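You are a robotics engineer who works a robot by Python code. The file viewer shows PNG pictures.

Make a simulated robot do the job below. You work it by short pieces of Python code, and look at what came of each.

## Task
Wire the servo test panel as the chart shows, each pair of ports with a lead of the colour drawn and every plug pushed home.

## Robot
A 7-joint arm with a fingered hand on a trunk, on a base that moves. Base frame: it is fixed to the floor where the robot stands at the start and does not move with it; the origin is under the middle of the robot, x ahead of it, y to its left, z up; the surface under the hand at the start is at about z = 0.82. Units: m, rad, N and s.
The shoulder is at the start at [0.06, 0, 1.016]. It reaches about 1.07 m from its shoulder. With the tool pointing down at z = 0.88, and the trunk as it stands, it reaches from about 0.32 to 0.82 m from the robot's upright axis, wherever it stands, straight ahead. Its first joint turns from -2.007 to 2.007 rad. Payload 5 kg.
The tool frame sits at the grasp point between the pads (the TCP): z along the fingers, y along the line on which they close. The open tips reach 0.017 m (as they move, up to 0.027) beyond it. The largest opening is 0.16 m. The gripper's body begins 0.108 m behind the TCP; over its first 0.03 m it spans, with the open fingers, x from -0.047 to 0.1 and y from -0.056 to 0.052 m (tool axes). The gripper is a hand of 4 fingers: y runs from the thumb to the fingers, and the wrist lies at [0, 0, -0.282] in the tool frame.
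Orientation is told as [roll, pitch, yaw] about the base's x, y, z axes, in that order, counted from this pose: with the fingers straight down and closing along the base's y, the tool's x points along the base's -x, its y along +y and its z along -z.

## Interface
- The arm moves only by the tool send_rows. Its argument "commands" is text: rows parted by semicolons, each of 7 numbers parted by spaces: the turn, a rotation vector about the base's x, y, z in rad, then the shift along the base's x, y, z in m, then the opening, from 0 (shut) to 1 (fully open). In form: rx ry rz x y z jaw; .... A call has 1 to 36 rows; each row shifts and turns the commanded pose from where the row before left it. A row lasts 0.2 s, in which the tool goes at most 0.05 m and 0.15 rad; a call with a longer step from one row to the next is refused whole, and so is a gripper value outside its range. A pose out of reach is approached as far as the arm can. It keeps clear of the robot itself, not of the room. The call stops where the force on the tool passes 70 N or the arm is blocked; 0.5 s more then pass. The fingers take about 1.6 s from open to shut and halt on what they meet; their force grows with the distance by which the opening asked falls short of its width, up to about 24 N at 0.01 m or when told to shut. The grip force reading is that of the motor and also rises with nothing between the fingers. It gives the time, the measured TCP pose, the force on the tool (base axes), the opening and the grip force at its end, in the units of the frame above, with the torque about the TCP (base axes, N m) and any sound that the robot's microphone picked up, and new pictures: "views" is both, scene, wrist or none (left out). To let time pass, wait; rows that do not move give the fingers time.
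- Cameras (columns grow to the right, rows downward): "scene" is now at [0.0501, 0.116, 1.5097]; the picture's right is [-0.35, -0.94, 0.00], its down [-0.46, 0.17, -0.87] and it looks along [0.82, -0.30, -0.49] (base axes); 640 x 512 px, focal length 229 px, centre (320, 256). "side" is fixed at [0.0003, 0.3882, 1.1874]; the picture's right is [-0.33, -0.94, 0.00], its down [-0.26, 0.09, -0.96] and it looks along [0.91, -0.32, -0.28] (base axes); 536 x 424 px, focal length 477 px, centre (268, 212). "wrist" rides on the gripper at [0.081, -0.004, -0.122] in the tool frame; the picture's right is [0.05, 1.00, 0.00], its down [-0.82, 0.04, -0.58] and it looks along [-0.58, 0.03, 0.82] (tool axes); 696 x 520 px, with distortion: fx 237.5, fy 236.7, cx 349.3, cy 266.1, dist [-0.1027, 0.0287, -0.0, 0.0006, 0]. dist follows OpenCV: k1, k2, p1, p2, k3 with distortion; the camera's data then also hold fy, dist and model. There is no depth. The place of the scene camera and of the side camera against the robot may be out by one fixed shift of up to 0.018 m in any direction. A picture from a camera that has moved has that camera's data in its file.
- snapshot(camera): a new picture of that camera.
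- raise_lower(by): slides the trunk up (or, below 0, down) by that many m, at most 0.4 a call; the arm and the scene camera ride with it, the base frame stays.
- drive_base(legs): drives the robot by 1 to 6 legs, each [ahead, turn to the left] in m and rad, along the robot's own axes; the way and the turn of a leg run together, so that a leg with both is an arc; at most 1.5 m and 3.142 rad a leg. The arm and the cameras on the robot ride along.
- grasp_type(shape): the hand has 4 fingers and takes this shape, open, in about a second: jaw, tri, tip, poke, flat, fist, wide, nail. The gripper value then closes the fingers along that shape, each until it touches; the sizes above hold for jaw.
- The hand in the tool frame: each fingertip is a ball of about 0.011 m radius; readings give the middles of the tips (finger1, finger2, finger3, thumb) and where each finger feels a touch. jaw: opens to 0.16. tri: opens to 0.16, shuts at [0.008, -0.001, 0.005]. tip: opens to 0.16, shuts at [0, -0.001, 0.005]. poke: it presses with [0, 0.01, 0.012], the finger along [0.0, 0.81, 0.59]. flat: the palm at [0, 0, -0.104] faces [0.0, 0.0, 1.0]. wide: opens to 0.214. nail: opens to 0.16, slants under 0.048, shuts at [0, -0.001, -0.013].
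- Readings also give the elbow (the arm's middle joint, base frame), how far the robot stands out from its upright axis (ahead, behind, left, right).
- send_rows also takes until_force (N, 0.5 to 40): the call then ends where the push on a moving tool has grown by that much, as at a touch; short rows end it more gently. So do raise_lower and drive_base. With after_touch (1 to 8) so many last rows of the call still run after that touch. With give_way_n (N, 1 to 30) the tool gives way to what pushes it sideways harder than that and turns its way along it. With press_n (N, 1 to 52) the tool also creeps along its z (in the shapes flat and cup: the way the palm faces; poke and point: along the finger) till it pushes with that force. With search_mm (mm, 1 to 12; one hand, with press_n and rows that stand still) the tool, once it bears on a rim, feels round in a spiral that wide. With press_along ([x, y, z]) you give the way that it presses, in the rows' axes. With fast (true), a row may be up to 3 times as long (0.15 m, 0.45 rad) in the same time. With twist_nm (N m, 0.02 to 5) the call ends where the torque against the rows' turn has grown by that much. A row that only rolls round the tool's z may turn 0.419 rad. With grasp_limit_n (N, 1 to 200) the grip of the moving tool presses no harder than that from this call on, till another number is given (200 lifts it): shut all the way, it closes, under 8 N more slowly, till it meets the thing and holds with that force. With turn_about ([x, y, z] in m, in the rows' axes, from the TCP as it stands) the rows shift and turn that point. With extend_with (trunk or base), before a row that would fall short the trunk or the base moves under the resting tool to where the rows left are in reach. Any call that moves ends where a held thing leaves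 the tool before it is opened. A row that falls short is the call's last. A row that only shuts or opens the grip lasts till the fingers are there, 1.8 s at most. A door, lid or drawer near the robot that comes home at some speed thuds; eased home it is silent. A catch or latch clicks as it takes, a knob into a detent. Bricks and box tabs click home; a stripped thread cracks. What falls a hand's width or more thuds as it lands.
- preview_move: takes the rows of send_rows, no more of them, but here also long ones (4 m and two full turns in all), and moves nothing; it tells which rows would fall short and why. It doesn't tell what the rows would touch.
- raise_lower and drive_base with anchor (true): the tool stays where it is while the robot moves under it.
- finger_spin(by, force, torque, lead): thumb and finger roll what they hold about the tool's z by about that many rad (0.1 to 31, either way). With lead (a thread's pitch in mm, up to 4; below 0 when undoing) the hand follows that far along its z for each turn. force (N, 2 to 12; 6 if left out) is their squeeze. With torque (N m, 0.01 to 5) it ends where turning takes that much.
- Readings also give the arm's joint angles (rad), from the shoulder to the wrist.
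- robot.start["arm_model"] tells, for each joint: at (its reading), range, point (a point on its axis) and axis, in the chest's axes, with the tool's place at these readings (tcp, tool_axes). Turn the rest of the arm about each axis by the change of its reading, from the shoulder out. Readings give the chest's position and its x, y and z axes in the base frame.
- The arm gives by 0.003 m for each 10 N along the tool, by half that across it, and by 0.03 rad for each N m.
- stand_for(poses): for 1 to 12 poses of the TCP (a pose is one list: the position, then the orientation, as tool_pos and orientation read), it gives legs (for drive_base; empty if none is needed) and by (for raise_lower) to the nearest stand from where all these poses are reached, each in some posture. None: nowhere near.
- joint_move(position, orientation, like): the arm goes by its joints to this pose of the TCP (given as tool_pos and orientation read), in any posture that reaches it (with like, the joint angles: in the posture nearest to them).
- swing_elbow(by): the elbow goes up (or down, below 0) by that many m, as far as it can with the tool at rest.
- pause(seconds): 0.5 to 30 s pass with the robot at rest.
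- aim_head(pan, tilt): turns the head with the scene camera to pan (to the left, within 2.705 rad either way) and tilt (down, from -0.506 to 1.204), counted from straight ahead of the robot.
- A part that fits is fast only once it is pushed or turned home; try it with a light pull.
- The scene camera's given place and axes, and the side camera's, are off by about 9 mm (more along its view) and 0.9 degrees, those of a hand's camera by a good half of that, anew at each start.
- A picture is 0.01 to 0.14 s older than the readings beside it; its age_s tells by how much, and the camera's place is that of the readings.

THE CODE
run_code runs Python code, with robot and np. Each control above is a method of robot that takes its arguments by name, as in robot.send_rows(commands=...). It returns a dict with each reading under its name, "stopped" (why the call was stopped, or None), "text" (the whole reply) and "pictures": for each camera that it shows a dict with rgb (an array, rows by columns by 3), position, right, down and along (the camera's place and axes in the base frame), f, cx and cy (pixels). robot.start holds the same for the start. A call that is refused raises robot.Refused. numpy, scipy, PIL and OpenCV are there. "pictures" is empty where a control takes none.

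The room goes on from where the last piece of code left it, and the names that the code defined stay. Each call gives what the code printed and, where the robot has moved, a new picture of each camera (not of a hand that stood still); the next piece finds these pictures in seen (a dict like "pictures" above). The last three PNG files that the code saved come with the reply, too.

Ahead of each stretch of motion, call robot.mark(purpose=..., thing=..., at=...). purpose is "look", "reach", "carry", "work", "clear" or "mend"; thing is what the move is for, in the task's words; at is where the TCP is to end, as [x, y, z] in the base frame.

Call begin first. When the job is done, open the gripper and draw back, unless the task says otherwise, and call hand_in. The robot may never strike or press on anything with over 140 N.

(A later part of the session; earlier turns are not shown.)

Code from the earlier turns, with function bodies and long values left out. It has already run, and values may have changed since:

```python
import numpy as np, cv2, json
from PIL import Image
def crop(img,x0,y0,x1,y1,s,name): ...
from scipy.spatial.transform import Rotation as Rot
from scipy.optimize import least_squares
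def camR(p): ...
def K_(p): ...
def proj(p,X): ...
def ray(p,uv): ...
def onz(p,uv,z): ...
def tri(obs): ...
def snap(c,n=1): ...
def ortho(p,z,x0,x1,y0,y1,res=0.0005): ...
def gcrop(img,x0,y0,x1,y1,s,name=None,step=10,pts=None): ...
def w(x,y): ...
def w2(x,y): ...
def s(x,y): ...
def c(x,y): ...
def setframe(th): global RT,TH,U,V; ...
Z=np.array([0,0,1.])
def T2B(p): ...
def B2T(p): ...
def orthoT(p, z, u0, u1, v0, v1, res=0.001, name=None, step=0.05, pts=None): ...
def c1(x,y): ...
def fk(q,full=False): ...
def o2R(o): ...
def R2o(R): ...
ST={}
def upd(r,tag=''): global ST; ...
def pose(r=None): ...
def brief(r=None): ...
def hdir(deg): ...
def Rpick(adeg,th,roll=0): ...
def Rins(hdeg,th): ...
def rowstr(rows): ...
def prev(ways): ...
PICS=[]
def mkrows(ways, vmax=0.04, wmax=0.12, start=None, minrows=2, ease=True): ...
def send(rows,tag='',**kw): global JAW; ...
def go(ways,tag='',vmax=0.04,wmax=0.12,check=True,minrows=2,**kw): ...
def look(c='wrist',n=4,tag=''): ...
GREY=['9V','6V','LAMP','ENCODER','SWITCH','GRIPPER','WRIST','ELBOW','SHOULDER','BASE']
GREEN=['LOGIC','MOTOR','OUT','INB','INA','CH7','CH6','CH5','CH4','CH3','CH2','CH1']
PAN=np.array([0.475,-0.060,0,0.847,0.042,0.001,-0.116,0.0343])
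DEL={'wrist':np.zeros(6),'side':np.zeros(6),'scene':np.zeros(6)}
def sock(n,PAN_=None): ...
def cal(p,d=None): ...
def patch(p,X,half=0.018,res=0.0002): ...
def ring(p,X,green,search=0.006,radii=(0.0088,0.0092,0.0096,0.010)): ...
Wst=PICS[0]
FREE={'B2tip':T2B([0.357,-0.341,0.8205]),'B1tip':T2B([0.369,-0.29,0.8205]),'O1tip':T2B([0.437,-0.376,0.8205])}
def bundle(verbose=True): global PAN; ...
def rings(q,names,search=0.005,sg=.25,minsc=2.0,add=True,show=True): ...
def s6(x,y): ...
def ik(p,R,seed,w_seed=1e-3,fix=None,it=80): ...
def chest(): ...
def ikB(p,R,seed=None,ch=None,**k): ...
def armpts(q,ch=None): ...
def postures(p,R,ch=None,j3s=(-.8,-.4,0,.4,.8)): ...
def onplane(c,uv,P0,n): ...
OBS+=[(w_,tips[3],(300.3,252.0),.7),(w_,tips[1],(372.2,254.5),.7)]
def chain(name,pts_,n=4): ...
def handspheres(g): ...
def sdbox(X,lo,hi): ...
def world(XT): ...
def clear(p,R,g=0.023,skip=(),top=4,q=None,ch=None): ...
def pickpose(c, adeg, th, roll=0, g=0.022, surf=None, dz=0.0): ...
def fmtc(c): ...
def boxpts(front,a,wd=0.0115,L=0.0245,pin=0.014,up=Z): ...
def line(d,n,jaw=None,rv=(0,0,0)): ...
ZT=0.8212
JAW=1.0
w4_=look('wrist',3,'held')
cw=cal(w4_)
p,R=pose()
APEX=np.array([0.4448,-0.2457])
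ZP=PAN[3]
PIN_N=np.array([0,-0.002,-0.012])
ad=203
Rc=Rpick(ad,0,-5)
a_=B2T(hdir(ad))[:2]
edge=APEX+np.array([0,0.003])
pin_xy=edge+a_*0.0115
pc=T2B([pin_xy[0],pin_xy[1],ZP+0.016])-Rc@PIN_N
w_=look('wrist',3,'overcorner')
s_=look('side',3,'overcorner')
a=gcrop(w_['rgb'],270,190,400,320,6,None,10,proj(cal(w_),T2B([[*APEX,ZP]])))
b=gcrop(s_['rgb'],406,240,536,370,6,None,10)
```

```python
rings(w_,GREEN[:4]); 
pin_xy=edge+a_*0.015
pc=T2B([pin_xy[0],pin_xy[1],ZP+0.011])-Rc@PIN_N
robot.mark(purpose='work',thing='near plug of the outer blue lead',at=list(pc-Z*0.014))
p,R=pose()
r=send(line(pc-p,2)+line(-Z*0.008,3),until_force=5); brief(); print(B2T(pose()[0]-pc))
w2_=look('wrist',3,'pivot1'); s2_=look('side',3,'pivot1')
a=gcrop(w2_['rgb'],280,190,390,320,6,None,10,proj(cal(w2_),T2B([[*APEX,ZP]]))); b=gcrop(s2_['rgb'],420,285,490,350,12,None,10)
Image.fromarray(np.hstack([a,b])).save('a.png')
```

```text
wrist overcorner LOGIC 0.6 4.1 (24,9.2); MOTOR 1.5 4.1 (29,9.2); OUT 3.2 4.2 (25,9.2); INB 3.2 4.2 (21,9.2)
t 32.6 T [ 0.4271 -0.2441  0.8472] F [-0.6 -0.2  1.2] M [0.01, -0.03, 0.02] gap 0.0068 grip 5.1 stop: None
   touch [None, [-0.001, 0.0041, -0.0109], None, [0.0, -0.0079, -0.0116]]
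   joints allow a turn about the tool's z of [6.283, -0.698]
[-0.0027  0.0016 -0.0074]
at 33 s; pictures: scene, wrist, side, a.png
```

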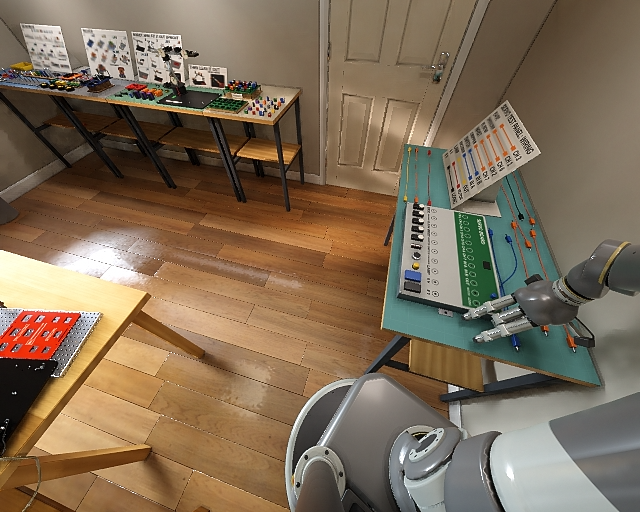

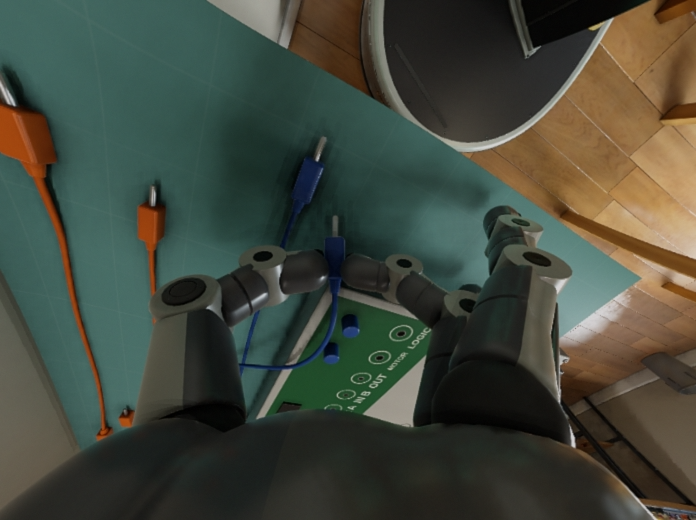

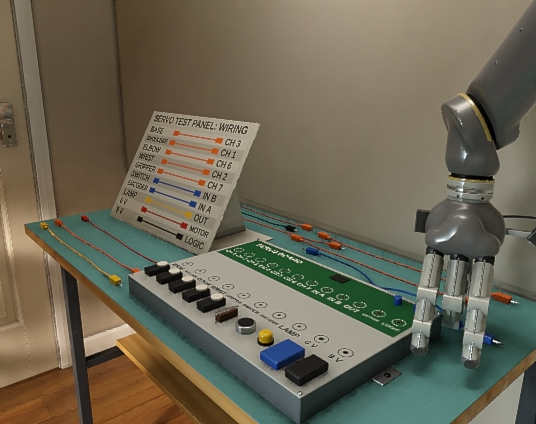

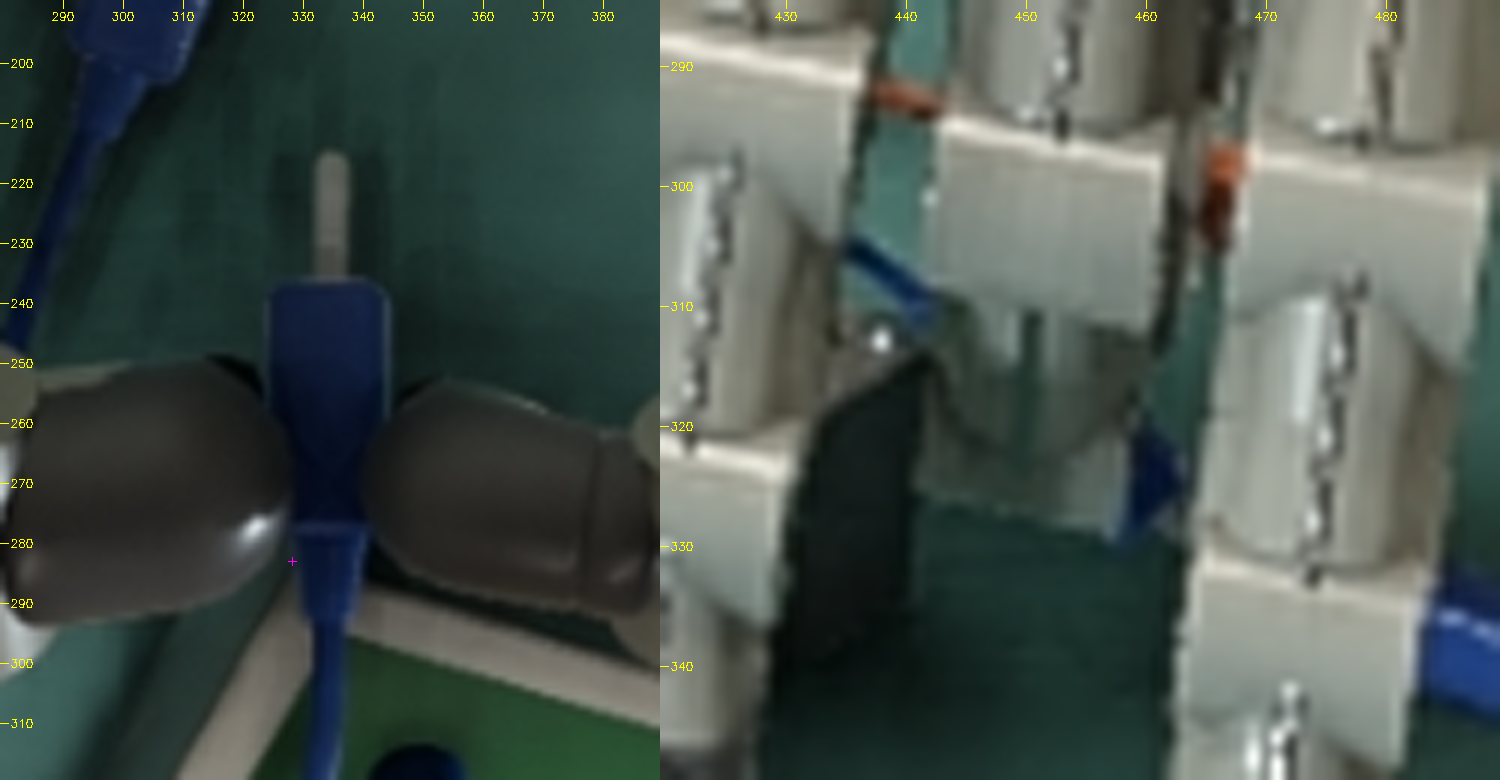

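```python
CT=np.array([0.0812,-0.0041,-0.1217]); CR=None
Ls=[]
for q in PICS:
    if q['cam']=='wrist':
        p,R=pose(q['st']); print(q['tag'],(R.T@(q['position']-p)*1000).round(1),np.degrees(Rot.from_matrix(R.T@camR(q)).as_rotvec()).round(2),q['age_s'],q['st']['joint angles'])
for q in PICS:
    if q['cam']=='wrist' and q['tag'] in('preB2','touchB2','liftB2','pivot1','nailliftB2'): rings(q,GREY[:3]+(GREEN[:5] if q['tag']=='pivot1' else []),search=0.007,add=False)
```

```text
start [  79.5   -4.7 -123.1] [-28.11 -26.67  84.1 ] 0.019 [0.157, 0.183, 0.077, 1.799, -0.403, 1.37, -2.033]
hoverB2 [  81.3   -3.5 -121.6] [-28.05 -26.83  83.97] 0.031 [0.401, 0.253, 0.012, 2.028, -0.274, 1.002, -2.601]
hoverB2b [  81.2   -4.1 -121.7] [-28.05 -26.57  84.06] 0.04 [0.401, 0.253, 0.012, 2.028, -0.274, 1.004, -2.599]
tipB2 [  81.2   -4.1 -121.7] [-28.05 -26.57  84.06] 0.028 [0.401, 0.253, 0.012, 2.028, -0.274, 1.004, -2.599]
preB2 [  81.8   -5.2 -123.1] [-28.11 -26.68  84.17] 0.022 [0.216, 0.48, -0.017, 1.815, -0.634, 1.379, -2.489]
touchB2 [  81.5   -4.2 -121.7] [-28.1  -26.83  83.94] 0.049 [0.216, 0.492, -0.017, 1.82, -0.628, 1.356, -2.475]
closeB2 [  81.5   -4.2 -121.7] [-28.13 -26.8   83.94] 0.045 [0.216, 0.494, -0.016, 1.819, -0.628, 1.358, -2.477]
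liftB2 [  79.9   -3.7 -122.6] [-28.13 -26.72  84.11] 0.036 [0.216, 0.447, -0.017, 1.801, -0.651, 1.436, -2.522]
nailpreB2 [  81.1   -5.4 -120.5] [-28.02 -26.77  84.01] 0.024 [0.429, 0.312, 0.045, 2.07, -0.253, 0.892, -2.683]
nailcloseB2 [  80.9   -3.8 -122.9] [-28.32 -26.71  84.02] 0.038 [0.445, 0.344, 0.054, 2.063, -0.227, 0.888, -2.698]
nailliftB2 [  80.7   -3.1 -123.7] [-28.05 -26.74  84.05] 0.028 [0.445, 0.284, 0.054, 2.051, -0.253, 0.956, -2.714]
nailliftB2b [  80.6   -2.9 -123.8] [-27.96 -26.78  84.04] 0.023 [0.443, 0.284, 0.054, 2.051, -0.253, 0.956, -2.714]
nail12 [  80.7   -3.  -123.8] [-27.96 -26.78  84.03] 0.021 [0.443, 0.284, 0.054, 2.051, -0.253, 0.956, -2.714]
held [  80.7   -3.  -123.8] [-27.97 -26.78  84.04] 0.017 [0.445, 0.284, 0.054, 2.051, -0.253, 0.956, -2.714]
overcorner [  80.2   -2.6 -123. ] [-28.29 -26.57  83.99] 0.044 [0.34, 0.281, 0.175, 2.037, -0.283, 1.054, -2.803]
pivot1 [  81.    -5.2 -123.5] [-28.07 -26.8   84.06] 0.04 [0.349, 0.288, 0.173, 2.066, -0.269, 1.012, -2.803]
wrist preB2 9V -0.0 -0.0 (23,9.2); 6V 0.1 0.5 (21,9.2); LAMP 0.5 1.1 (21,9.2)
wrist touchB2 6V -0.5 1.5 (17,9.2); LAMP -0.1 1.9 (21,9.2)
wrist liftB2 9V 1.1 1.0 (27,9.2); 6V 1.1 1.3 (22,9.2); LAMP 1.3 1.7 (18,9.2)
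wrist nailliftB2 
wrist pivot1 LOGIC 0.3 2.0 (31,9.2); MOTOR 1.3 2.1 (31,9.2); OUT 3.3 2.3 (26,9.2); INB 3.1 2.3 (22,9.2); INA 2.9 2.3 (10,9.2)
at 33 s; pictures: none, as the robot has not moved
```

```python
PAN=np.r_[PAN[:8],0.0,0.0]; PAN[5]+=0.001
def sock(n,PAN_=None):
    a=PAN if PAN_ is None else PAN_
    if n in GREY: l=np.array([GREY.index(n)*a[4],0])
    else: l=np.array([a[5]+GREEN.index(n)*a[7]+{'LOGIC':a[8],'MOTOR':a[9]}.get(n,0),a[6]])
    c_,s_=np.cos(a[2]),np.sin(a[2]); return T2B([a[0]+c_*l[0]-s_*l[1],a[1]+s_*l[0]+c_*l[1],a[3]])
def bundle(verbose=True):
    global PAN
    names=list(FREE); cams=list(DEL); pics=[]; NP=len(PAN)
    for o in OBS:
        if not any(o[0] is q for q in pics): pics.append(o[0])
    idx=[[i for i,t in enumerate(pics) if t is o[0]][0] for o in OBS]; UVs=np.array([o[2] for o in OBS],float); SG=np.array([o[3] for o in OBS])[:,None]; idx=np.array(idx)
    x0=np.r_[PAN,np.concatenate([DEL[c] for c in cams]),np.concatenate([FREE[n] for n in names]),np.zeros(6*len(pics))]
    nf=NP+18; nb=nf+3*len(names)
    def f(x,raw=False):
        D={c:x[NP+6*i:NP+6+6*i] for i,c in enumerate(cams)}
        Xs={n:sock(n,x[:NP]) for n in GREY+GREEN}; Xs.update({n:x[nf+3*i:nf+3*i+3] for i,n in enumerate(names)})
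        X=np.array([Xs[o[1]] if isinstance(o[1],str) else o[1] for o in OBS]); e=np.zeros((len(OBS),2))
        for i,q in enumerate(pics): e[idx==i]=proj(cal(q,D[q['cam']]+x[nb+6*i:nb+6*i+6]),X[idx==i])-UVs[idx==i]
        if raw: return e
        pr=[D[c]/np.array([.012]*3+[.006 if c=='wrist' else .012]*3) for c in cams]
        pp=[x[nb+6*i:nb+6*i+6]/np.array([.002]*3+[.0007]*3)/{'wrist':1,'side':.3,'scene':2}[q['cam']] for i,q in enumerate(pics)]
        return np.concatenate([(e/SG).ravel()]+pr+pp)
    s_=least_squares(f,x0,loss='soft_l1',x_scale=1e-3); x=s_.x; PAN=x[:NP].copy()
    for i,c in enumerate(cams): DEL[c]=x[NP+6*i:NP+6+6*i].copy()
    for i,n in enumerate(names): FREE[n]=x[nf+3*i:nf+3*i+3].copy()
    sd=np.sqrt(np.diag(np.linalg.inv(s_.jac.T@s_.jac)))
    if verbose:
        print('PAN',PAN,'\n sd',sd[:NP]); print(DEL,'\n sd wrist',sd[NP:NP+6])
        e=f(x,True)
        for i,q in enumerate(pics): print(q['cam'],q.get('tag'),(idx==i).sum(),'rms %.2f'%np.sqrt((e[idx==i]**2).mean()),(x[nb+6*i:nb+6*i+6]*1000).round(1))
for q in PICS:
    if q['cam']=='wrist' and q['tag'] in('preB2','touchB2','liftB2','pivot1'): rings(q,GREY[:3] if q['tag']!='pivot1' else GREEN[:4],search=0.007,show=False,minsc=12)
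bundle()
```

```text
PAN [ 0.4683 -0.0596 -0.0052  0.8562  0.041   0.0038 -0.1137  0.033  -0.0026 -0.0017] 
 sd [0.0013 0.0013 0.0044 0.001  0.0002 0.0004 0.0006 0.0002 0.0003 0.0003]
{'wrist': array([ 0.0154, -0.0003,  0.0046,  0.0066,  0.0034, -0.0034]), 'side': array([-0.0048,  0.006 , -0.0051,  0.0065, -0.0018,  0.0053]), 'scene': array([ 0.0022,  0.002 ,  0.0047,  0.0094, -0.003 , -0.0028])} 
 sd wrist [0.0018 0.0032 0.0038 0.0007 0.0006 0.0012]
wrist start 20 rms 0.09 [-0.1  0.  -0.7  0.6  0.4  0.2]
wrist hoverB2b 7 rms 0.36 [-1.   0.9  1.2  0.   0.3 -0.3]
side start 3 rms 0.12 [-0.1 -0.1  0.1 -0.   0.  -0. ]
side hoverB2b 24 rms 0.32 [ 0.1  0.1 -0.1  0.  -0.   0. ]
scene hoverB2b 2 rms 0.08 [-1.2  0.1  0.8  0.   0.2  0. ]
scene None 15 rms 0.07 [ 1.5  0.1 -0.3  0.1 -0.2 -0. ]
wrist tipB2 2 rms 1.03 [-0.2  0.  -0.4 -0.   0.2  0.1]
wrist overcorner 4 rms 0.07 [ 0.3 -1.6  0.  -1.1 -1.  -0.1]
wrist preB2 3 rms 0.07 [ 1.   0.6  0.4  0.2  0.1 -0.1]
wrist touchB2 2 rms 0.10 [-0.5 -0.4  0.6 -0.1  0.4  0.1]
wrist liftB2 3 rms 0.07 [ 0.5 -0.  -0.5 -0.  -0.4 -0. ]
wrist pivot1 4 rms 0.06 [ 0.4  0.2 -0.3  0.1 -0.3  0.1]
at 33 s; pictures: none, as the robot has not moved
```

```python
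ZP=PAN[3]
cts=[];crs=[]
for q in PICS:
    if q['cam']=='wrist' and q['tag'] in('start','hoverB2','hoverB2b','preB2','touchB2','liftB2','nailpreB2','nailcloseB2','nailliftB2','overcorner','pivot1'):
        p,R=pose(q['st']); cts.append(R.T@(q['position']-p)); crs.append(R.T@camR(q))
CT=np.mean(cts,0); CR=Rot.from_matrix(np.array(crs)).mean().as_matrix(); print(CT)
CT=np.array([0.081,-0.004,-0.122])
def toolcam(q=None):
    # the calibrated wrist camera, in the tool frame
    d=dict(q or Wst); d['position']=CT.copy(); d['right'],d['down'],d['along']=CR.T; d['cam']='wrist'; return cal(d)
def campose(q):
    u_,_,vt=np.linalg.svd(camR(q)); R=(u_@vt)@CR.T; return q['position']-R@CT,R
EST=list(pose()); EVAR=0.6
def est_update(p,R,var=0.6):
    global EVAR
    k=EVAR/(EVAR+var); EST[0]=EST[0]+k*(p-EST[0]); EST[1]=Rot.from_rotvec(k*Rot.from_matrix(R@EST[1].T).as_rotvec()).as_matrix()@EST[1]; EVAR*=1-k
est_update(*campose(w2_))
def send(rows,tag='',**kw):
    global JAW,EVAR
    kw.setdefault('views','none')
    for i in range(0,len(rows),36):
        part=rows[i:i+36]
        r=upd(robot.send_rows(commands=rowstr(part),**kw),tag); JAW=part[-1][6]
        ta=kw.get('turn_about'); 
        for w_ in part:
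            dR=Rot.from_rotvec(w_[:3]).as_matrix(); EST[1]=dR@EST[1]; EST[0]=EST[0]+np.array(w_[3:6])
        p,R=pose(r)
        if r['stopped'] or 'press_n' in kw or 'give_way_n' in kw or np.linalg.norm(p-EST[0])>0.005: EST[:]=[p,R]; EVAR=0.6
        else:
            EVAR+=0.02+min(0.3,2*np.abs(np.array(part)[:,3:6]).sum()); est_update(p,R)
        if r['stopped']: break
    return r
def go(ways,tag='',vmax=0.04,wmax=0.12,check=True,minrows=2,extra=[],**kw):
    rows=mkrows(ways,vmax,wmax,start=tuple(EST),minrows=minrows)+extra
    if check:
        rr=rows if len(rows)<=36 else mkrows(ways,0.049,0.148,start=tuple(EST),ease=False)[:36]
        t=robot.preview_move(commands=rowstr(rr))['text']
        if not t.startswith('every row'): print('NOT SENT:',t); return None
    r=send(rows,tag,**kw); brief(r); return r
def brief(r=None):
    r=r or ST; p,R=pose(r)
    print('t',r['time_s'],'T',B2T(p),'F',B2T(r['contact_force']).round(1),'M',r['moment'],'gap',r['finger_gap'],'grip',r['grasp_force'],'| stop:',(r['stopped'] or '')[:70])
    for k in r:
        if k not in ('stopped','text','time_s','tool_pos','orientation','contact_force','moment','finger_gap','grasp_force','shape','fingertips','joint angles','elbow','trunk travel left (down, up)','robot x, y, heading','stands out','chest position','chest axes','head pan, tilt','pictures') and not k.startswith(('joints allow','stopped')): print('  ',k,r[k])
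def at(pinch,R,PIN): return np.asarray(pinch)-R@PIN
pn=EST[0]+EST[1]@PIN_N; print('pinch',B2T(pn),'d',(B2T(pn)[:2]-edge)@a_)
R2=Rpick(ad,20,-5); tgt=T2B([*(edge+a_*0.015),ZP-0.002])
robot.mark(purpose='work',thing='near plug of the outer blue lead',at=list(at(tgt,R2,PIN_N)))
go([(at(tgt,R2,PIN_N),R2,0.0)],wmax=0.06,until_force=5)
w2_=look('wrist',3,'pivot2'); s2_=look('side',3,'pivot2'); print(ST['fingertips'],ST['joint angles'])
a=gcrop(w2_['rgb'],280,190,390,320,6,None,10,proj(cal(w2_),T2B([[*APEX,ZP]]))); b=gcrop(s2_['rgb'],420,285,490,350,12,None,10)
Image.fromarray(np.hstack([a,b])).save('a.png')
```

```text
[ 0.0808 -0.0041 -0.1225]
pinch [ 0.4287 -0.2477  0.8597] d 0.016753493425325575
t 34.7 T [ 0.4269 -0.2478  0.8419] F [-1.1 -0.2  0.8] M [0.03, -0.04, -0.01] gap 0.0054 grip 5.1 | stop: 
   touch [None, [0.0001, 0.0051, -0.0087], None, [-0.0006, -0.0072, -0.0078]]
[[0.0301, 0.0998, 0.0019], [0.0006, 0.0117, -0.0121], [-0.0298, 0.1001, 0.002], [-0.0002, -0.0156, -0.0146]] [0.14, 0.443, 0.115, 1.894, -0.641, 1.326, -2.609]
at 35 s; pictures: scene, wrist, side, a.png
```

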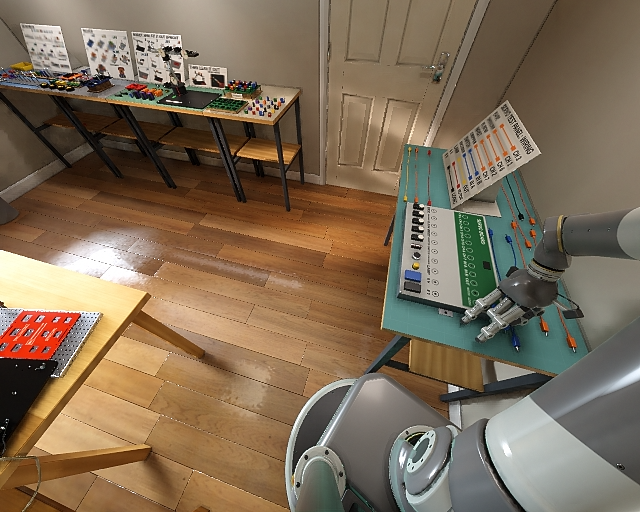

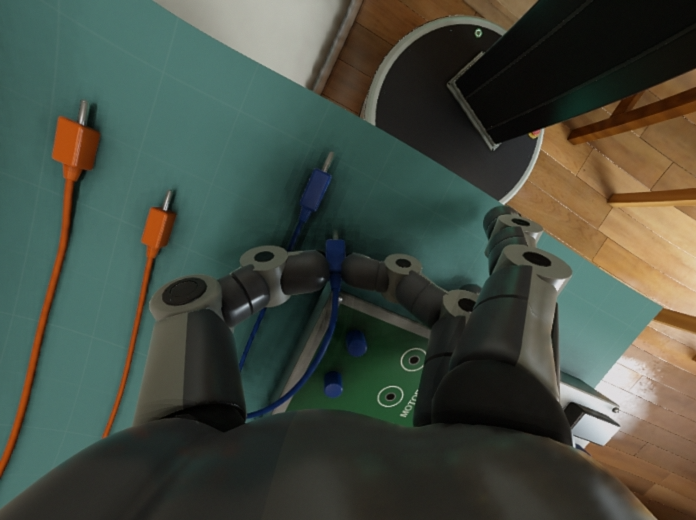

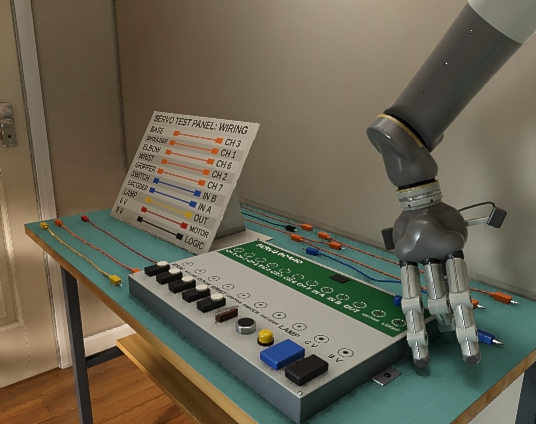

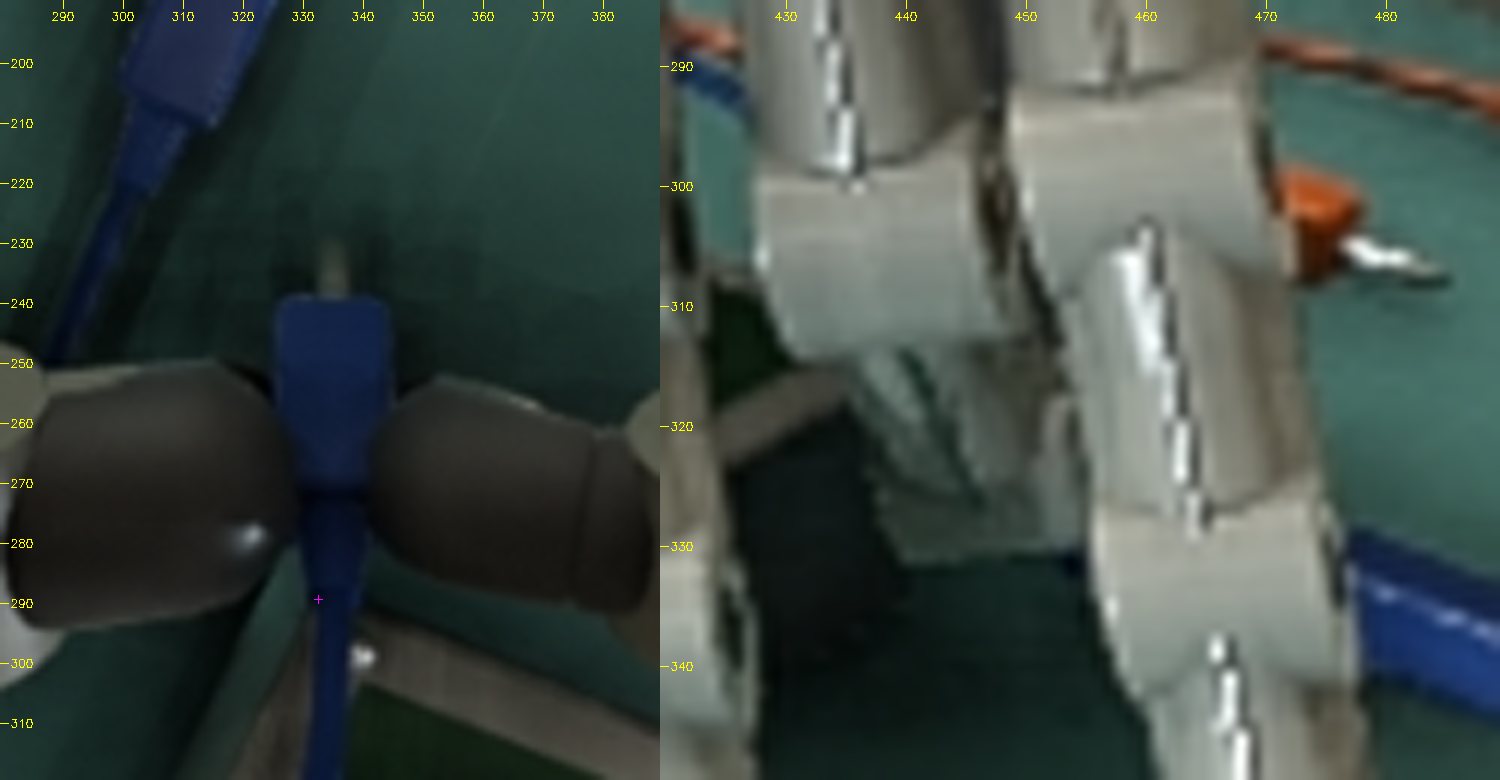

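```python
TC=toolcam(); print(TC['position'])
PW,PL,PP=0.0115,0.024,0.0153
def plugframe(x):
    # x: front-face centre (3, tool frame), theta (0 = along tool x, 90 = along z), yaw (deg)
    t=np.radians(x[3]); y_=np.radians(x[4]); a=np.array([np.cos(t)*np.cos(y_),np.sin(y_),np.sin(t)*np.cos(y_)])
    up=np.array([np.sin(t),0,-np.cos(t)]); return np.array(x[:3]),a,up,np.cross(a,-up)*-1
def plugfeat(x,W=None,L=None,Pn=None):
    W=W or PW; L=L or PL; Pn=Pn or PP
    f,a,up,s_=plugframe(x); s_=s_*np.sign(s_[1]); h=W/2-0.0004
    c_=f+a*(Pn-.002); d=c_-TC['position']; d/=np.linalg.norm(d); n=a-d*(a@d); n/=np.linalg.norm(n)
    return {'tip':c_+n*.002,'ft':f+up*h,'fl':f+up*h*.8-s_*W/2-a*.002,'fr':f+up*h*.8+s_*W/2-a*.002,'rt':f-a*L+up*h,'be':f-a*(L+.0105),'fb':f-up*h}
def fitplug(obs,x0=(0.01,-0.002,0,45,0),prior=None,quiet=False,**k):
    def f(x):
        F=plugfeat(x,**k); e=[]
        for n,(u,v) in obs.items():
            q=proj(TC,F[n])[0]
            if u is not None: e.append((q[0]-u)/.3)
            if v is not None: e.append((q[1]-v)/.4)
        if prior: e+=list(prior(x))
        return np.array(e+[x[4]/5])
    s_=least_squares(f,x0,x_scale=[1e-3]*3+[1,1]); x=s_.x; fr,a,up,_=plugframe(x); pin=PINCH-fr
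    sd=np.sqrt(np.diag(np.linalg.inv(s_.jac.T@s_.jac)))
    if not quiet: print('front',(x[:3]*1000).round(1),'theta %.1f yaw %.1f'%(x[3],x[4]),'tip',((fr+a*k.get('Pn',PP))*1000).round(1),'pinch s %.1f up %.1f'%(-pin@a*1000,pin@up*1000),'sd',(sd*[1e3,1e3,1e3,1,1]).round(1),'res',s_.fun.round(1))
    return x
PINCH=np.array([0,-0.002,-0.013])
fitplug({'tip':(336,212.3),'ft':(335,242),'fl':(325,None),'fr':(345.5,None),'rt':(333.3,276),'fb':(None,232.5)},(0.015,-.002,-.005,0,0))
fitplug({'tip':(334.8,214.5),'ft':(None,236),'fl':(324.3,None),'fr':(344.8,None),'rt':(334.3,276.5)})
x_=fitplug({'tip':(335,229),'ft':(None,238.7),'fl':(325.3,None),'fr':(345,None),'rt':(334.8,271)})
```

```text
[ 0.0805  0.0026 -0.1268]
front [17.6 -2.  -6.1] theta -2.3 yaw 1.1 tip [32.9 -1.7 -6.7] pinch s 17.3 up 7.6 sd [0.7 0.1 1.4 1.4 0.4] res [ 1.4 -0.5 -0.2  0.3 -1.2 -1.1  1.2 -0.4  0.7  0.2]
front [14.  -2.6 -1. ] theta 46.6 yaw -2.3 tip [24.5 -3.2 10.1] pinch s 18.4 up -1.9 sd [0.9 0.1 1.8 2.3 0.4] res [ 0.2  0.3 -1.   0.8 -1.   0.1  0.7 -0.5]
front [10.5 -2.2 -3.9] theta 76.5 yaw -2.6 tip [14.1 -2.9 11. ] pinch s 11.3 up -8.1 sd [1.3 0.1 2.4 1.1 0.3] res [ 0.5 -1.   1.7 -1.   0.2  0.3 -0.7 -0.5]
at 35 s; pictures: none, as the robot has not moved
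```

```python
est_update(*campose(w2_)); p,R=EST
ob={'tip':(335,229),'ft':(None,238.7),'fl':(325.3,None),'fr':(345,None),'rt':(334.8,271)}
sc_=look('scene',8,'pivot2'); pts_=[];pts2=[]
for zf in (-0.004,0,0.004,0.008,0.012):
    x=fitplug(ob,prior=lambda x:[(x[2]-zf)/1e-5]); f,a,up,_=plugframe(x)
    tip=p+R@(f+a*PP); be=p+R@(f-a*(PL+.0105)); print('   tip above table %.1f'%((tip[2]-ZT)*1e3),'boot end rel. edge',((B2T(be)-[*edge,ZP])*1e3).round(1)); pts_+=[tip,p+R@f]
a=gcrop(s2_['rgb'],435,310,475,350,16,None,10,proj(cal(s2_),pts_)); b=gcrop(sc_['rgb'],480,300,520,340,16,None,10,proj(cal(sc_),pts_))
Image.fromarray(np.hstack([a,b])).save('a.png')
gcrop(np.clip(w2_['rgb']*2.2,0,255).astype(np.uint8),305,215,365,305,11,'b.png',10)
```

```text
front [10.6 -2.2 -4. ] theta 76.5 yaw -2.6 tip [14.2 -2.9 10.9] pinch s 11.2 up -8.2 sd [0.2 0.1 0.  0.6 0.3] res [ 0.5 -1.   1.7 -1.   0.2  0.3 -0.7  0.  -0.5]
   tip above table 16.0 boot end rel. edge [-7.  -4.5 22.6]
front [ 8.5 -2.4 -0. ] theta 74.9 yaw -2.6 tip [12.4 -3.1 14.8] pinch s 14.8 up -4.8 sd [0.2 0.1 0.  0.6 0.3] res [ 0.5 -1.3  2.1  0.1 -0.9  0.3 -0.9 -0.  -0.5]
   tip above table 11.8 boot end rel. edge [-5.8 -3.7 17.6]
front [ 6.3 -2.5  4. ] theta 73.3 yaw -2.6 tip [10.7 -3.2 18.6] pinch s 18.1 up -1.2 sd [0.2 0.1 0.  0.7 0.4] res [ 0.5 -1.6  2.6  1.1 -1.9  0.3 -1.1 -0.  -0.5]
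   tip above table 7.6 boot end rel. edge [-4.6 -2.9 12.5]
front [ 4.2 -2.7  8. ] theta 71.7 yaw -2.6 tip [ 9.  -3.4 22.5] pinch s 21.3 up 2.6 sd [0.2 0.1 0.  0.7 0.4] res [ 0.5 -1.8  3.   2.  -2.8  0.3 -1.4 -0.  -0.5]
   tip above table 3.3 boot end rel. edge [-3.4 -2.1  7.4]
front [ 2.1 -2.8 12. ] theta 70.0 yaw -2.6 tip [ 7.3 -3.5 26.4] pinch s 24.2 up 6.6 sd [0.2 0.1 0.  0.7 0.4] res [ 0.5 -2.1  3.4  2.9 -3.7  0.3 -1.6 -0.  -0.5]
   tip above table -0.9 boot end rel. edge [-2.2 -1.2  2.3]
at 35 s; pictures: a.png, b.png
```

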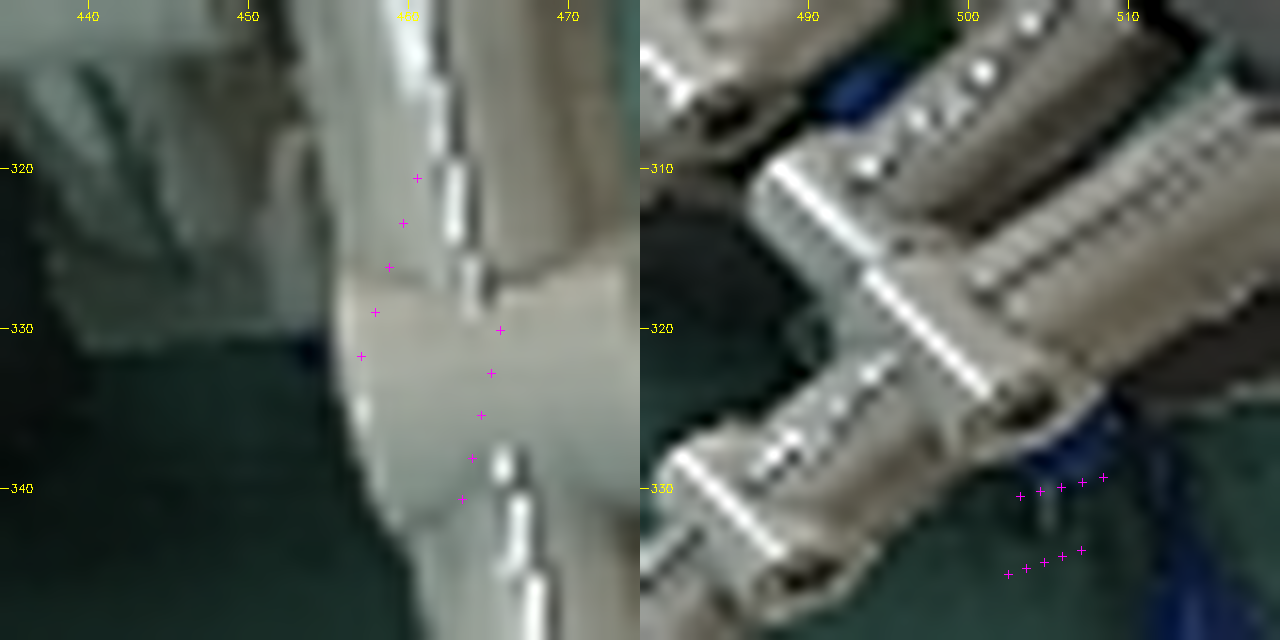

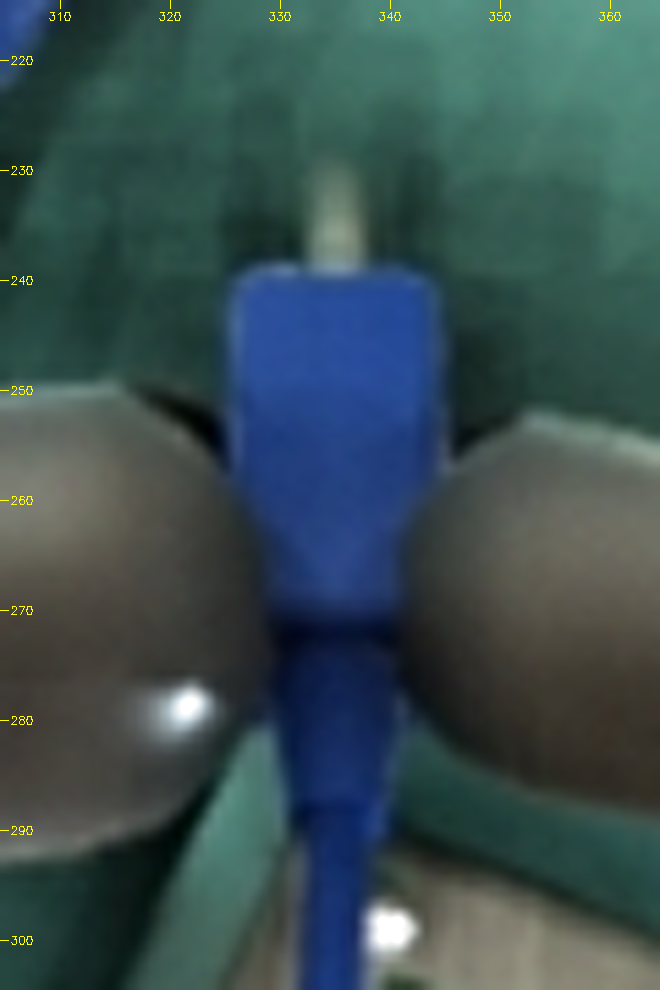

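```python
def Rvert(a_t,hdeg):
    a_t=np.asarray(a_t)/np.linalg.norm(a_t); x=np.array([1.,0,0]); x=x-a_t*(x@a_t); x/=np.linalg.norm(x)
    A=np.stack([x,np.cross(a_t,x),a_t],1); h=hdir(hdeg); B=np.stack([h,np.cross(-Z,h),-Z],1); return B@A.T
XP=fitplug(ob,prior=lambda x:[(x[2]-0.008)/1e-5])
f,a_t,up,_=plugframe(XP); TIP=f+a_t*PP
Ri=Rvert(a_t,0); S=sock('INB'); ph=S+Z*0.02-Ri@TIP
print(R2o(Ri),B2T(ph))
p,R=EST
mid=Rvert(a_t,100)
ways=[(p+Z*0.05,Rpick(190,5,0),0.0),(T2B([0.50,-0.205,0.935]),Rpick(100,-8,0),0.0),(ph+Z*0.025,Ri,0.0),(ph,Ri,0.0)]
rows=mkrows(ways,start=tuple(EST)); print(len(rows)); print(robot.preview_move(commands=rowstr(rows[:36]))['text'])
for q in postures(ph,Ri,j3s=(0,)): print(q.round(2))
```

```text
front [ 4.2 -2.7  8. ] theta 71.7 yaw -2.6 tip [ 9.  -3.4 22.5] pinch s 21.3 up 2.6 sd [0.2 0.1 0.  0.7 0.4] res [ 0.5 -1.8  3.   2.  -2.8  0.3 -1.4 -0.  -0.5]
[ 0.0484 -0.3197 -2.7663] [ 0.569  -0.1761  0.9005]
34
every row is in reach
fingertips at the last pose, as now bent (base frame): [[0.657, -0.037, 0.892], [0.601, 0.036, 0.911], [0.604, -0.058, 0.911], [0.591, 0.062, 0.912]]
[-0.15  0.6   0.    1.45 -0.63  1.67  0.87]
[-0.15  0.6   0.    1.45 -2.76 -1.67 -1.26]
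at 35 s; pictures: scene, wrist, side
```

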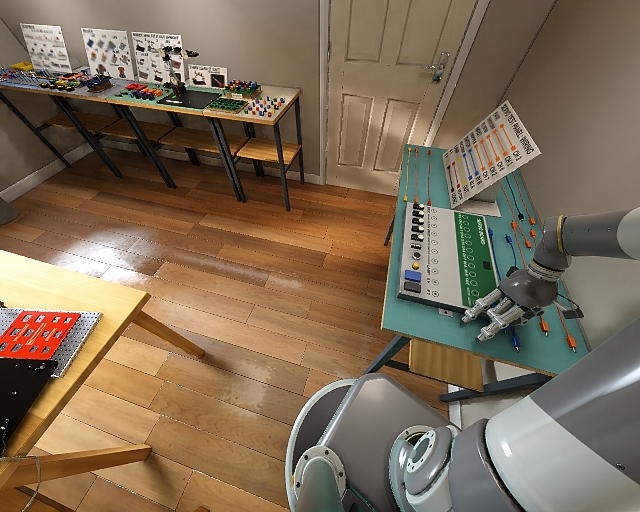

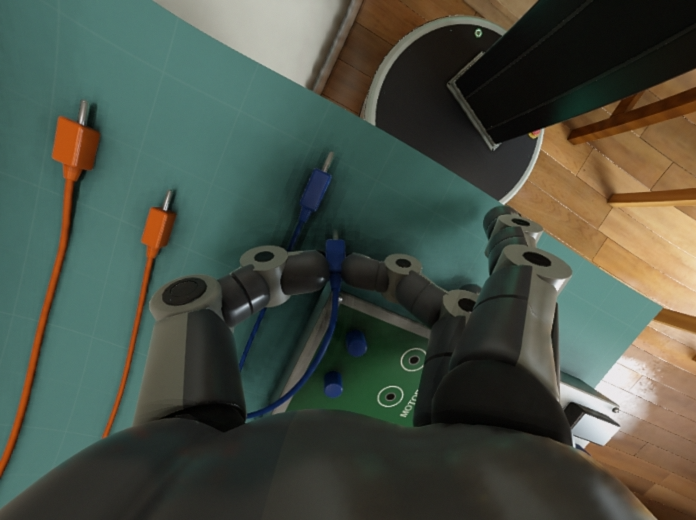

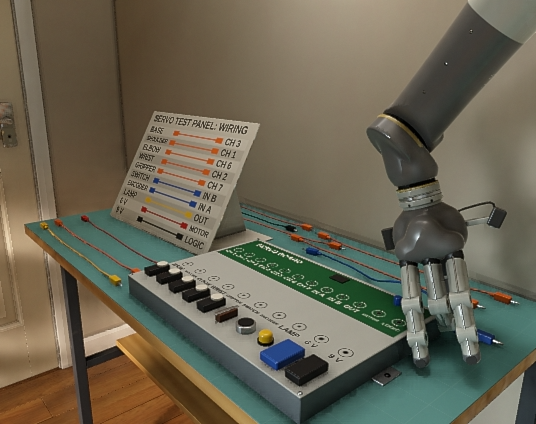

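```python
robot.mark(purpose='carry',thing='blue plug to IN B',at=list(ph))
r=send(rows); brief()
w_=look('wrist',4,'hovINB'); s_=look('side',6,'hovINB'); est_update(*campose(w_))
p,R=EST; pts_=[p+R@TIP,p+R@f,S]
rings(w_,GREEN,search=0.007,add=False,minsc=8)
a=gcrop(w_['rgb'],295,190,375,300,7,None,10,proj(cal(w_),[S])); u0,v0=proj(cal(s_),pts_[0])[0].astype(int)
b=gcrop(s_['rgb'],u0-35,v0-45,u0+35,v0+25,11,None,10,proj(cal(s_),pts_))
Image.fromarray(np.hstack([a,b])).save('a.png')
```

```text
t 42.1 T [ 0.5681 -0.1765  0.8987] F [0.5 0.4 0.1] M [0.05, -0.01, -0.05] gap 0.0055 grip 4.9 | stop: 
   touch [None, [-0.0001, 0.0052, -0.0081], None, [0.0008, -0.0069, -0.0094]]
wrist hovINB OUT -1.7 3.7 (12,8.8); INB -2.1 3.3 (24,9.2); INA -2.1 3.2 (30,9.2); CH7 -2.1 3.2 (35,9.2); CH6 -2.3 3.2 (38,9.2)
at 42 s; pictures: scene, wrist, side, a.png
```

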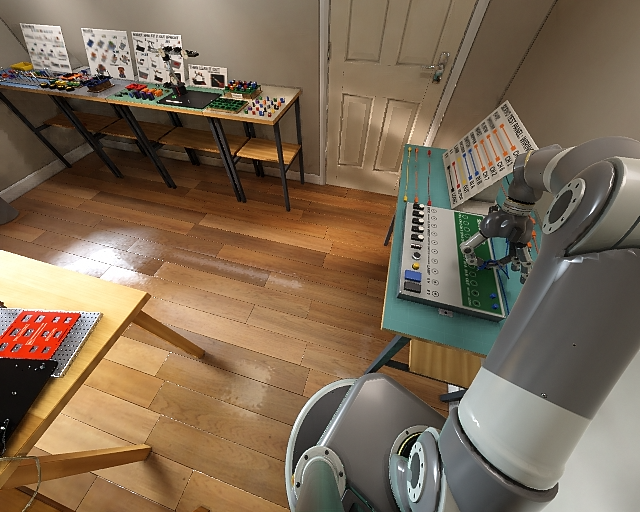

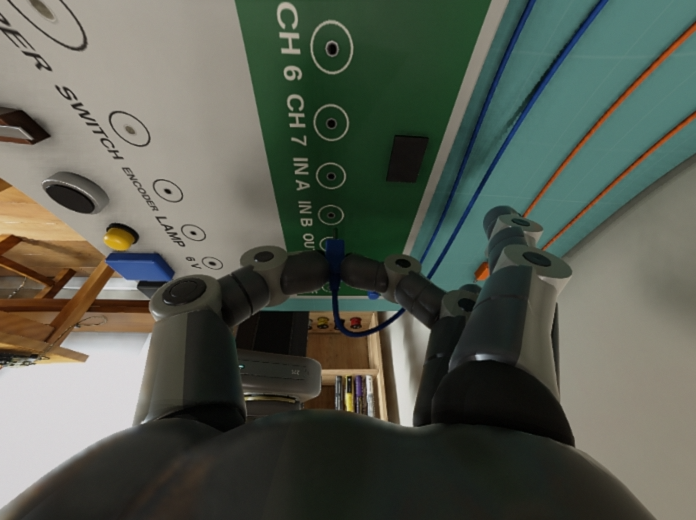

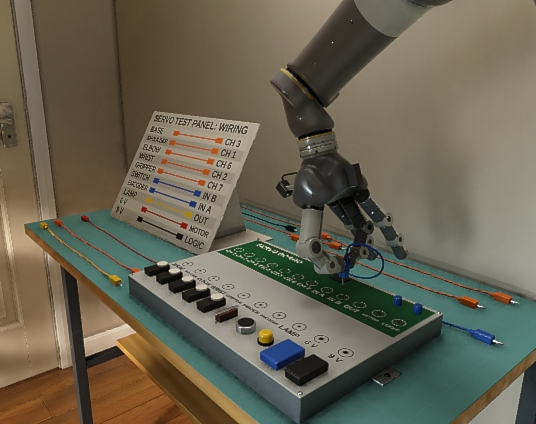

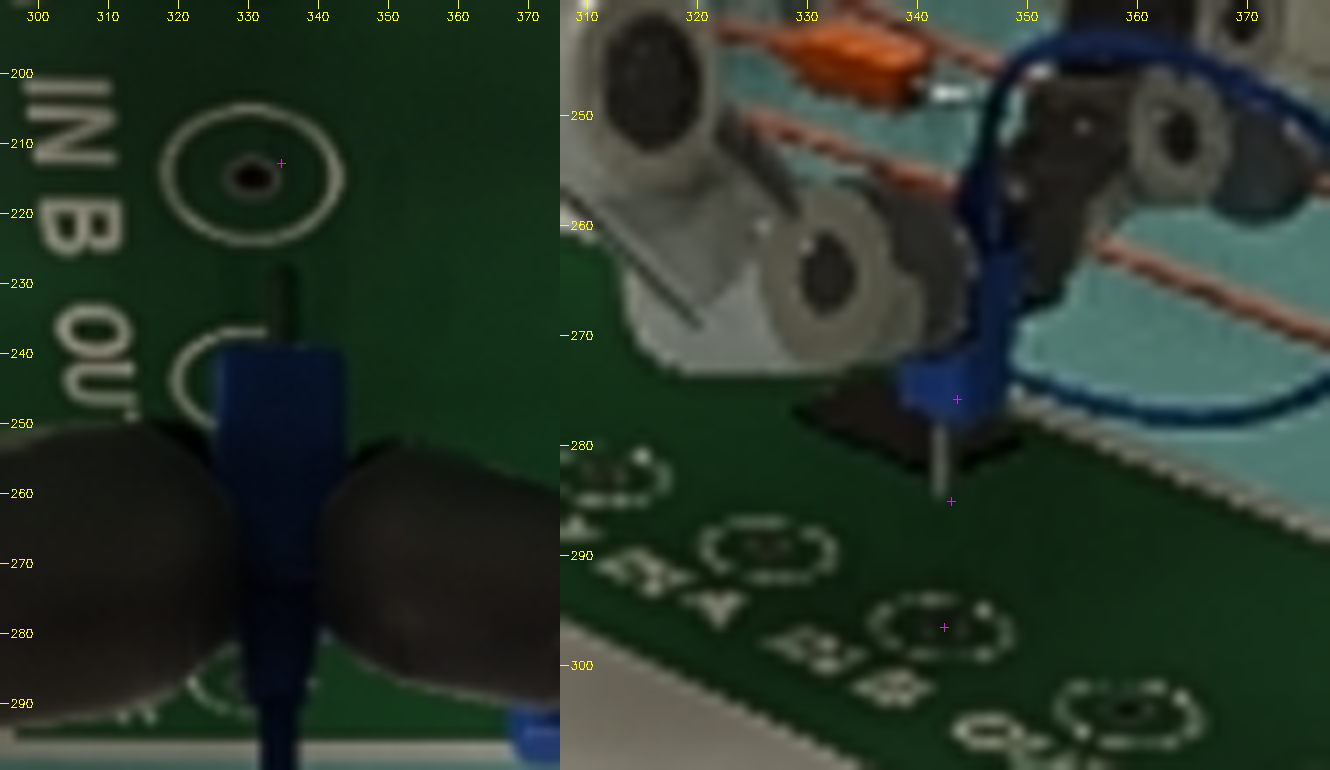

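```python
rings(w_,['INB','INA','CH7','CH6','ENCODER','LAMP','SWITCH'],search=0.007,minsc=12)
bundle(); TC=toolcam(); ZP=PAN[3]
def locate(q,names,search=0.006,minsc=12,base=None,show=True):
    cq=base or cal(q); ob=[]
    for n in names:
        X=sock(n); cc=(X-cq['position'])@camR(cq); 
        if cc[2]<0.02 or cc[0]**2+cc[1]**2>3.5*cc[2]**2: continue
        uv=proj(cq,X)[0]; h,w=q['rgb'].shape[:2]
        if not(14<uv[0]<w-14 and 14<uv[1]<h-14): continue
        Y,sc,r0=ring(cq,X,n in GREEN,search,radii=(0.0092,))
        if Y is not None and sc>=minsc: ob.append((n,X,proj(cq,Y)[0],B2T(Y-X)[:2]))
    if not ob: print('no rings'); return cq
    off=np.array([o[3] for o in ob]); med=np.median(off,0); ob=[o for o in ob if np.linalg.norm(o[3]-med)<0.0018] or ob
    X=np.array([o[1] for o in ob]); uv=np.array([o[2] for o in ob])
    def f(d): return np.r_[((proj(cal(cq,d),X)-uv)/0.15).ravel(),d[:3]/0.003,d[3:]/0.0012]
    s_=least_squares(f,np.zeros(6),x_scale=1e-3,loss='soft_l1'); c2=cal(cq,s_.x)
    if show: print('located',q['cam'],[o[0] for o in ob],'shift',(B2T(c2['position']-cq['position'])*1e3).round(1),'rot',(s_.x[:3]*1e3).round(1),'rms %.2f'%np.sqrt(((proj(c2,X)-uv)**2).mean()))
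    return c2
def toolfrom(c):
    R=camR(c)@camR(TC).T; return c['position']-R@TC['position'],R
cw=locate(w_,GREY+GREEN); cs=locate(s_,GREY+GREEN,minsc=9)
pv,Rv=toolfrom(cw); print('visual - est',B2T(pv-EST[0])*1e3)
X,e=tri([(cw,(335,227.8)),(cs,(342.1,284.6))]); print('tip rel socket',B2T(X-sock('INB'))*1e3,e,'in tool',(X-pv)@Rv*1e3)
ob={'tip':(335,227.3),'ft':(None,239.0),'fl':(325.3,None),'fr':(344,None),'rt':(334.8,272.5)}
for zf in (0.006,0.008,0.010): fitplug(ob,prior=lambda x:[(x[2]-zf)/1e-5])
```

```text
wrist hovINB INB -2.1 3.3 (24,9.2); INA -2.1 3.2 (30,9.2); CH7 -2.1 3.2 (35,9.2); CH6 -2.3 3.2 (38,9.2); ENCODER -2.1 2.8 (30,9.2); LAMP -1.9 2.8 (26,9.2); SWITCH -2.2 2.8 (34,9.2)
PAN [ 0.467  -0.0587 -0.002   0.8568  0.0409  0.004  -0.1136  0.0329 -0.0028 -0.0018] 
 sd [0.0008 0.0011 0.0039 0.0008 0.0002 0.0003 0.0005 0.0001 0.0003 0.0003]
{'wrist': array([ 0.0161,  0.0005,  0.0011,  0.0073,  0.0034, -0.0043]), 'side': array([-0.0047,  0.0032, -0.0062,  0.0083, -0.0016,  0.0038]), 'scene': array([ 0.0022, -0.0005,  0.0032,  0.0104, -0.0024, -0.0033])} 
 sd wrist [0.0015 0.0027 0.0032 0.0008 0.0006 0.0011]
wrist start 20 rms 0.09 [-0.1  0.2 -0.8  0.7  0.1  0. ]
wrist hoverB2b 7 rms 0.52 [-1.5  1.2  1.5 -0.4  0.4 -0.6]
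side start 3 rms 0.13 [-0.1  0.   0.1 -0.   0.  -0. ]
side hoverB2b 24 rms 0.37 [ 0.1  0.  -0.1  0.  -0.   0. ]
scene hoverB2b 2 rms 0.08 [-1.4  0.   0.9  0.   0.2  0. ]
scene None 15 rms 0.07 [ 1.7 -0.1 -0.6  0.1 -0.2 -0.1]
wrist tipB2 2 rms 1.00 [-0.3 -0.5 -0.4 -0.5  0.3  0.1]
wrist overcorner 4 rms 0.06 [ 0.5 -1.3  0.  -0.8 -0.9 -0. ]
wrist preB2 3 rms 0.08 [0.9 0.2 0.2 0.2 0.1 0. ]
wrist touchB2 2 rms 0.11 [-0.4 -0.7  0.5 -0.2  0.3  0.3]
wrist liftB2 3 rms 0.05 [ 0.5 -0.4 -0.7 -0.1 -0.5  0.1]
wrist pivot1 4 rms 0.05 [ 0.5  0.6 -0.3  0.4 -0.2  0.2]
wrist hovINB 7 rms 0.07 [ 0.1  0.6  0.3  1.1  0.  -0.3]
located wrist ['6V', 'LAMP', 'ENCODER', 'SWITCH', 'INB', 'INA', 'CH7', 'CH6'] shift [ 0.3 -1.1  0.2] rot [-0.3  0.8  0.2] rms 0.07
located side ['9V', '6V', 'LAMP', 'ENCODER', 'SWITCH', 'GRIPPER', 'WRIST', 'ELBOW', 'SHOULDER', 'LOGIC', 'MOTOR', 'OUT', 'INA', 'CH7', 'CH6', 'CH4', 'CH3', 'CH1'] shift [-0.2  0.3  0.4] rot [-0.1  0.1 -0.4] rms 0.05
visual - est [ 1.6182 -1.4664  0.214 ]
tip rel socket [ 4.0493 -3.3165 17.9937] [array([-0.4, -0.4]), array([ 0.2, -0.1])] in tool [10.4368 -3.1314 22.9476]
front [ 5.9 -2.1  6. ] theta 68.3 yaw -2.9 tip [11.6 -2.9 20.2] pinch s 19.8 up 1.6 sd [0.2 0.1 0.  0.7 0.4] res [-0.4 -1.1  1.9  0.8  0.  -0.3 -0.9 -0.  -0.6]
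front [ 4.8 -2.2  8. ] theta 67.3 yaw -2.9 tip [10.7 -2.9 22.1] pinch s 21.2 up 3.6 sd [0.2 0.1 0.  0.8 0.4] res [-0.4 -1.2  2.2  1.2 -0.5 -0.3 -1.  -0.  -0.6]
front [ 3.8 -2.2 10. ] theta 66.3 yaw -2.9 tip [ 9.9 -3.  24. ] pinch s 22.6 up 5.8 sd [0.2 0.1 0.  0.8 0.4] res [-0.4 -1.4  2.4  1.7 -0.9 -0.3 -1.2 -0.  -0.6]
at 42 s; pictures: none, as the robot has not moved
```

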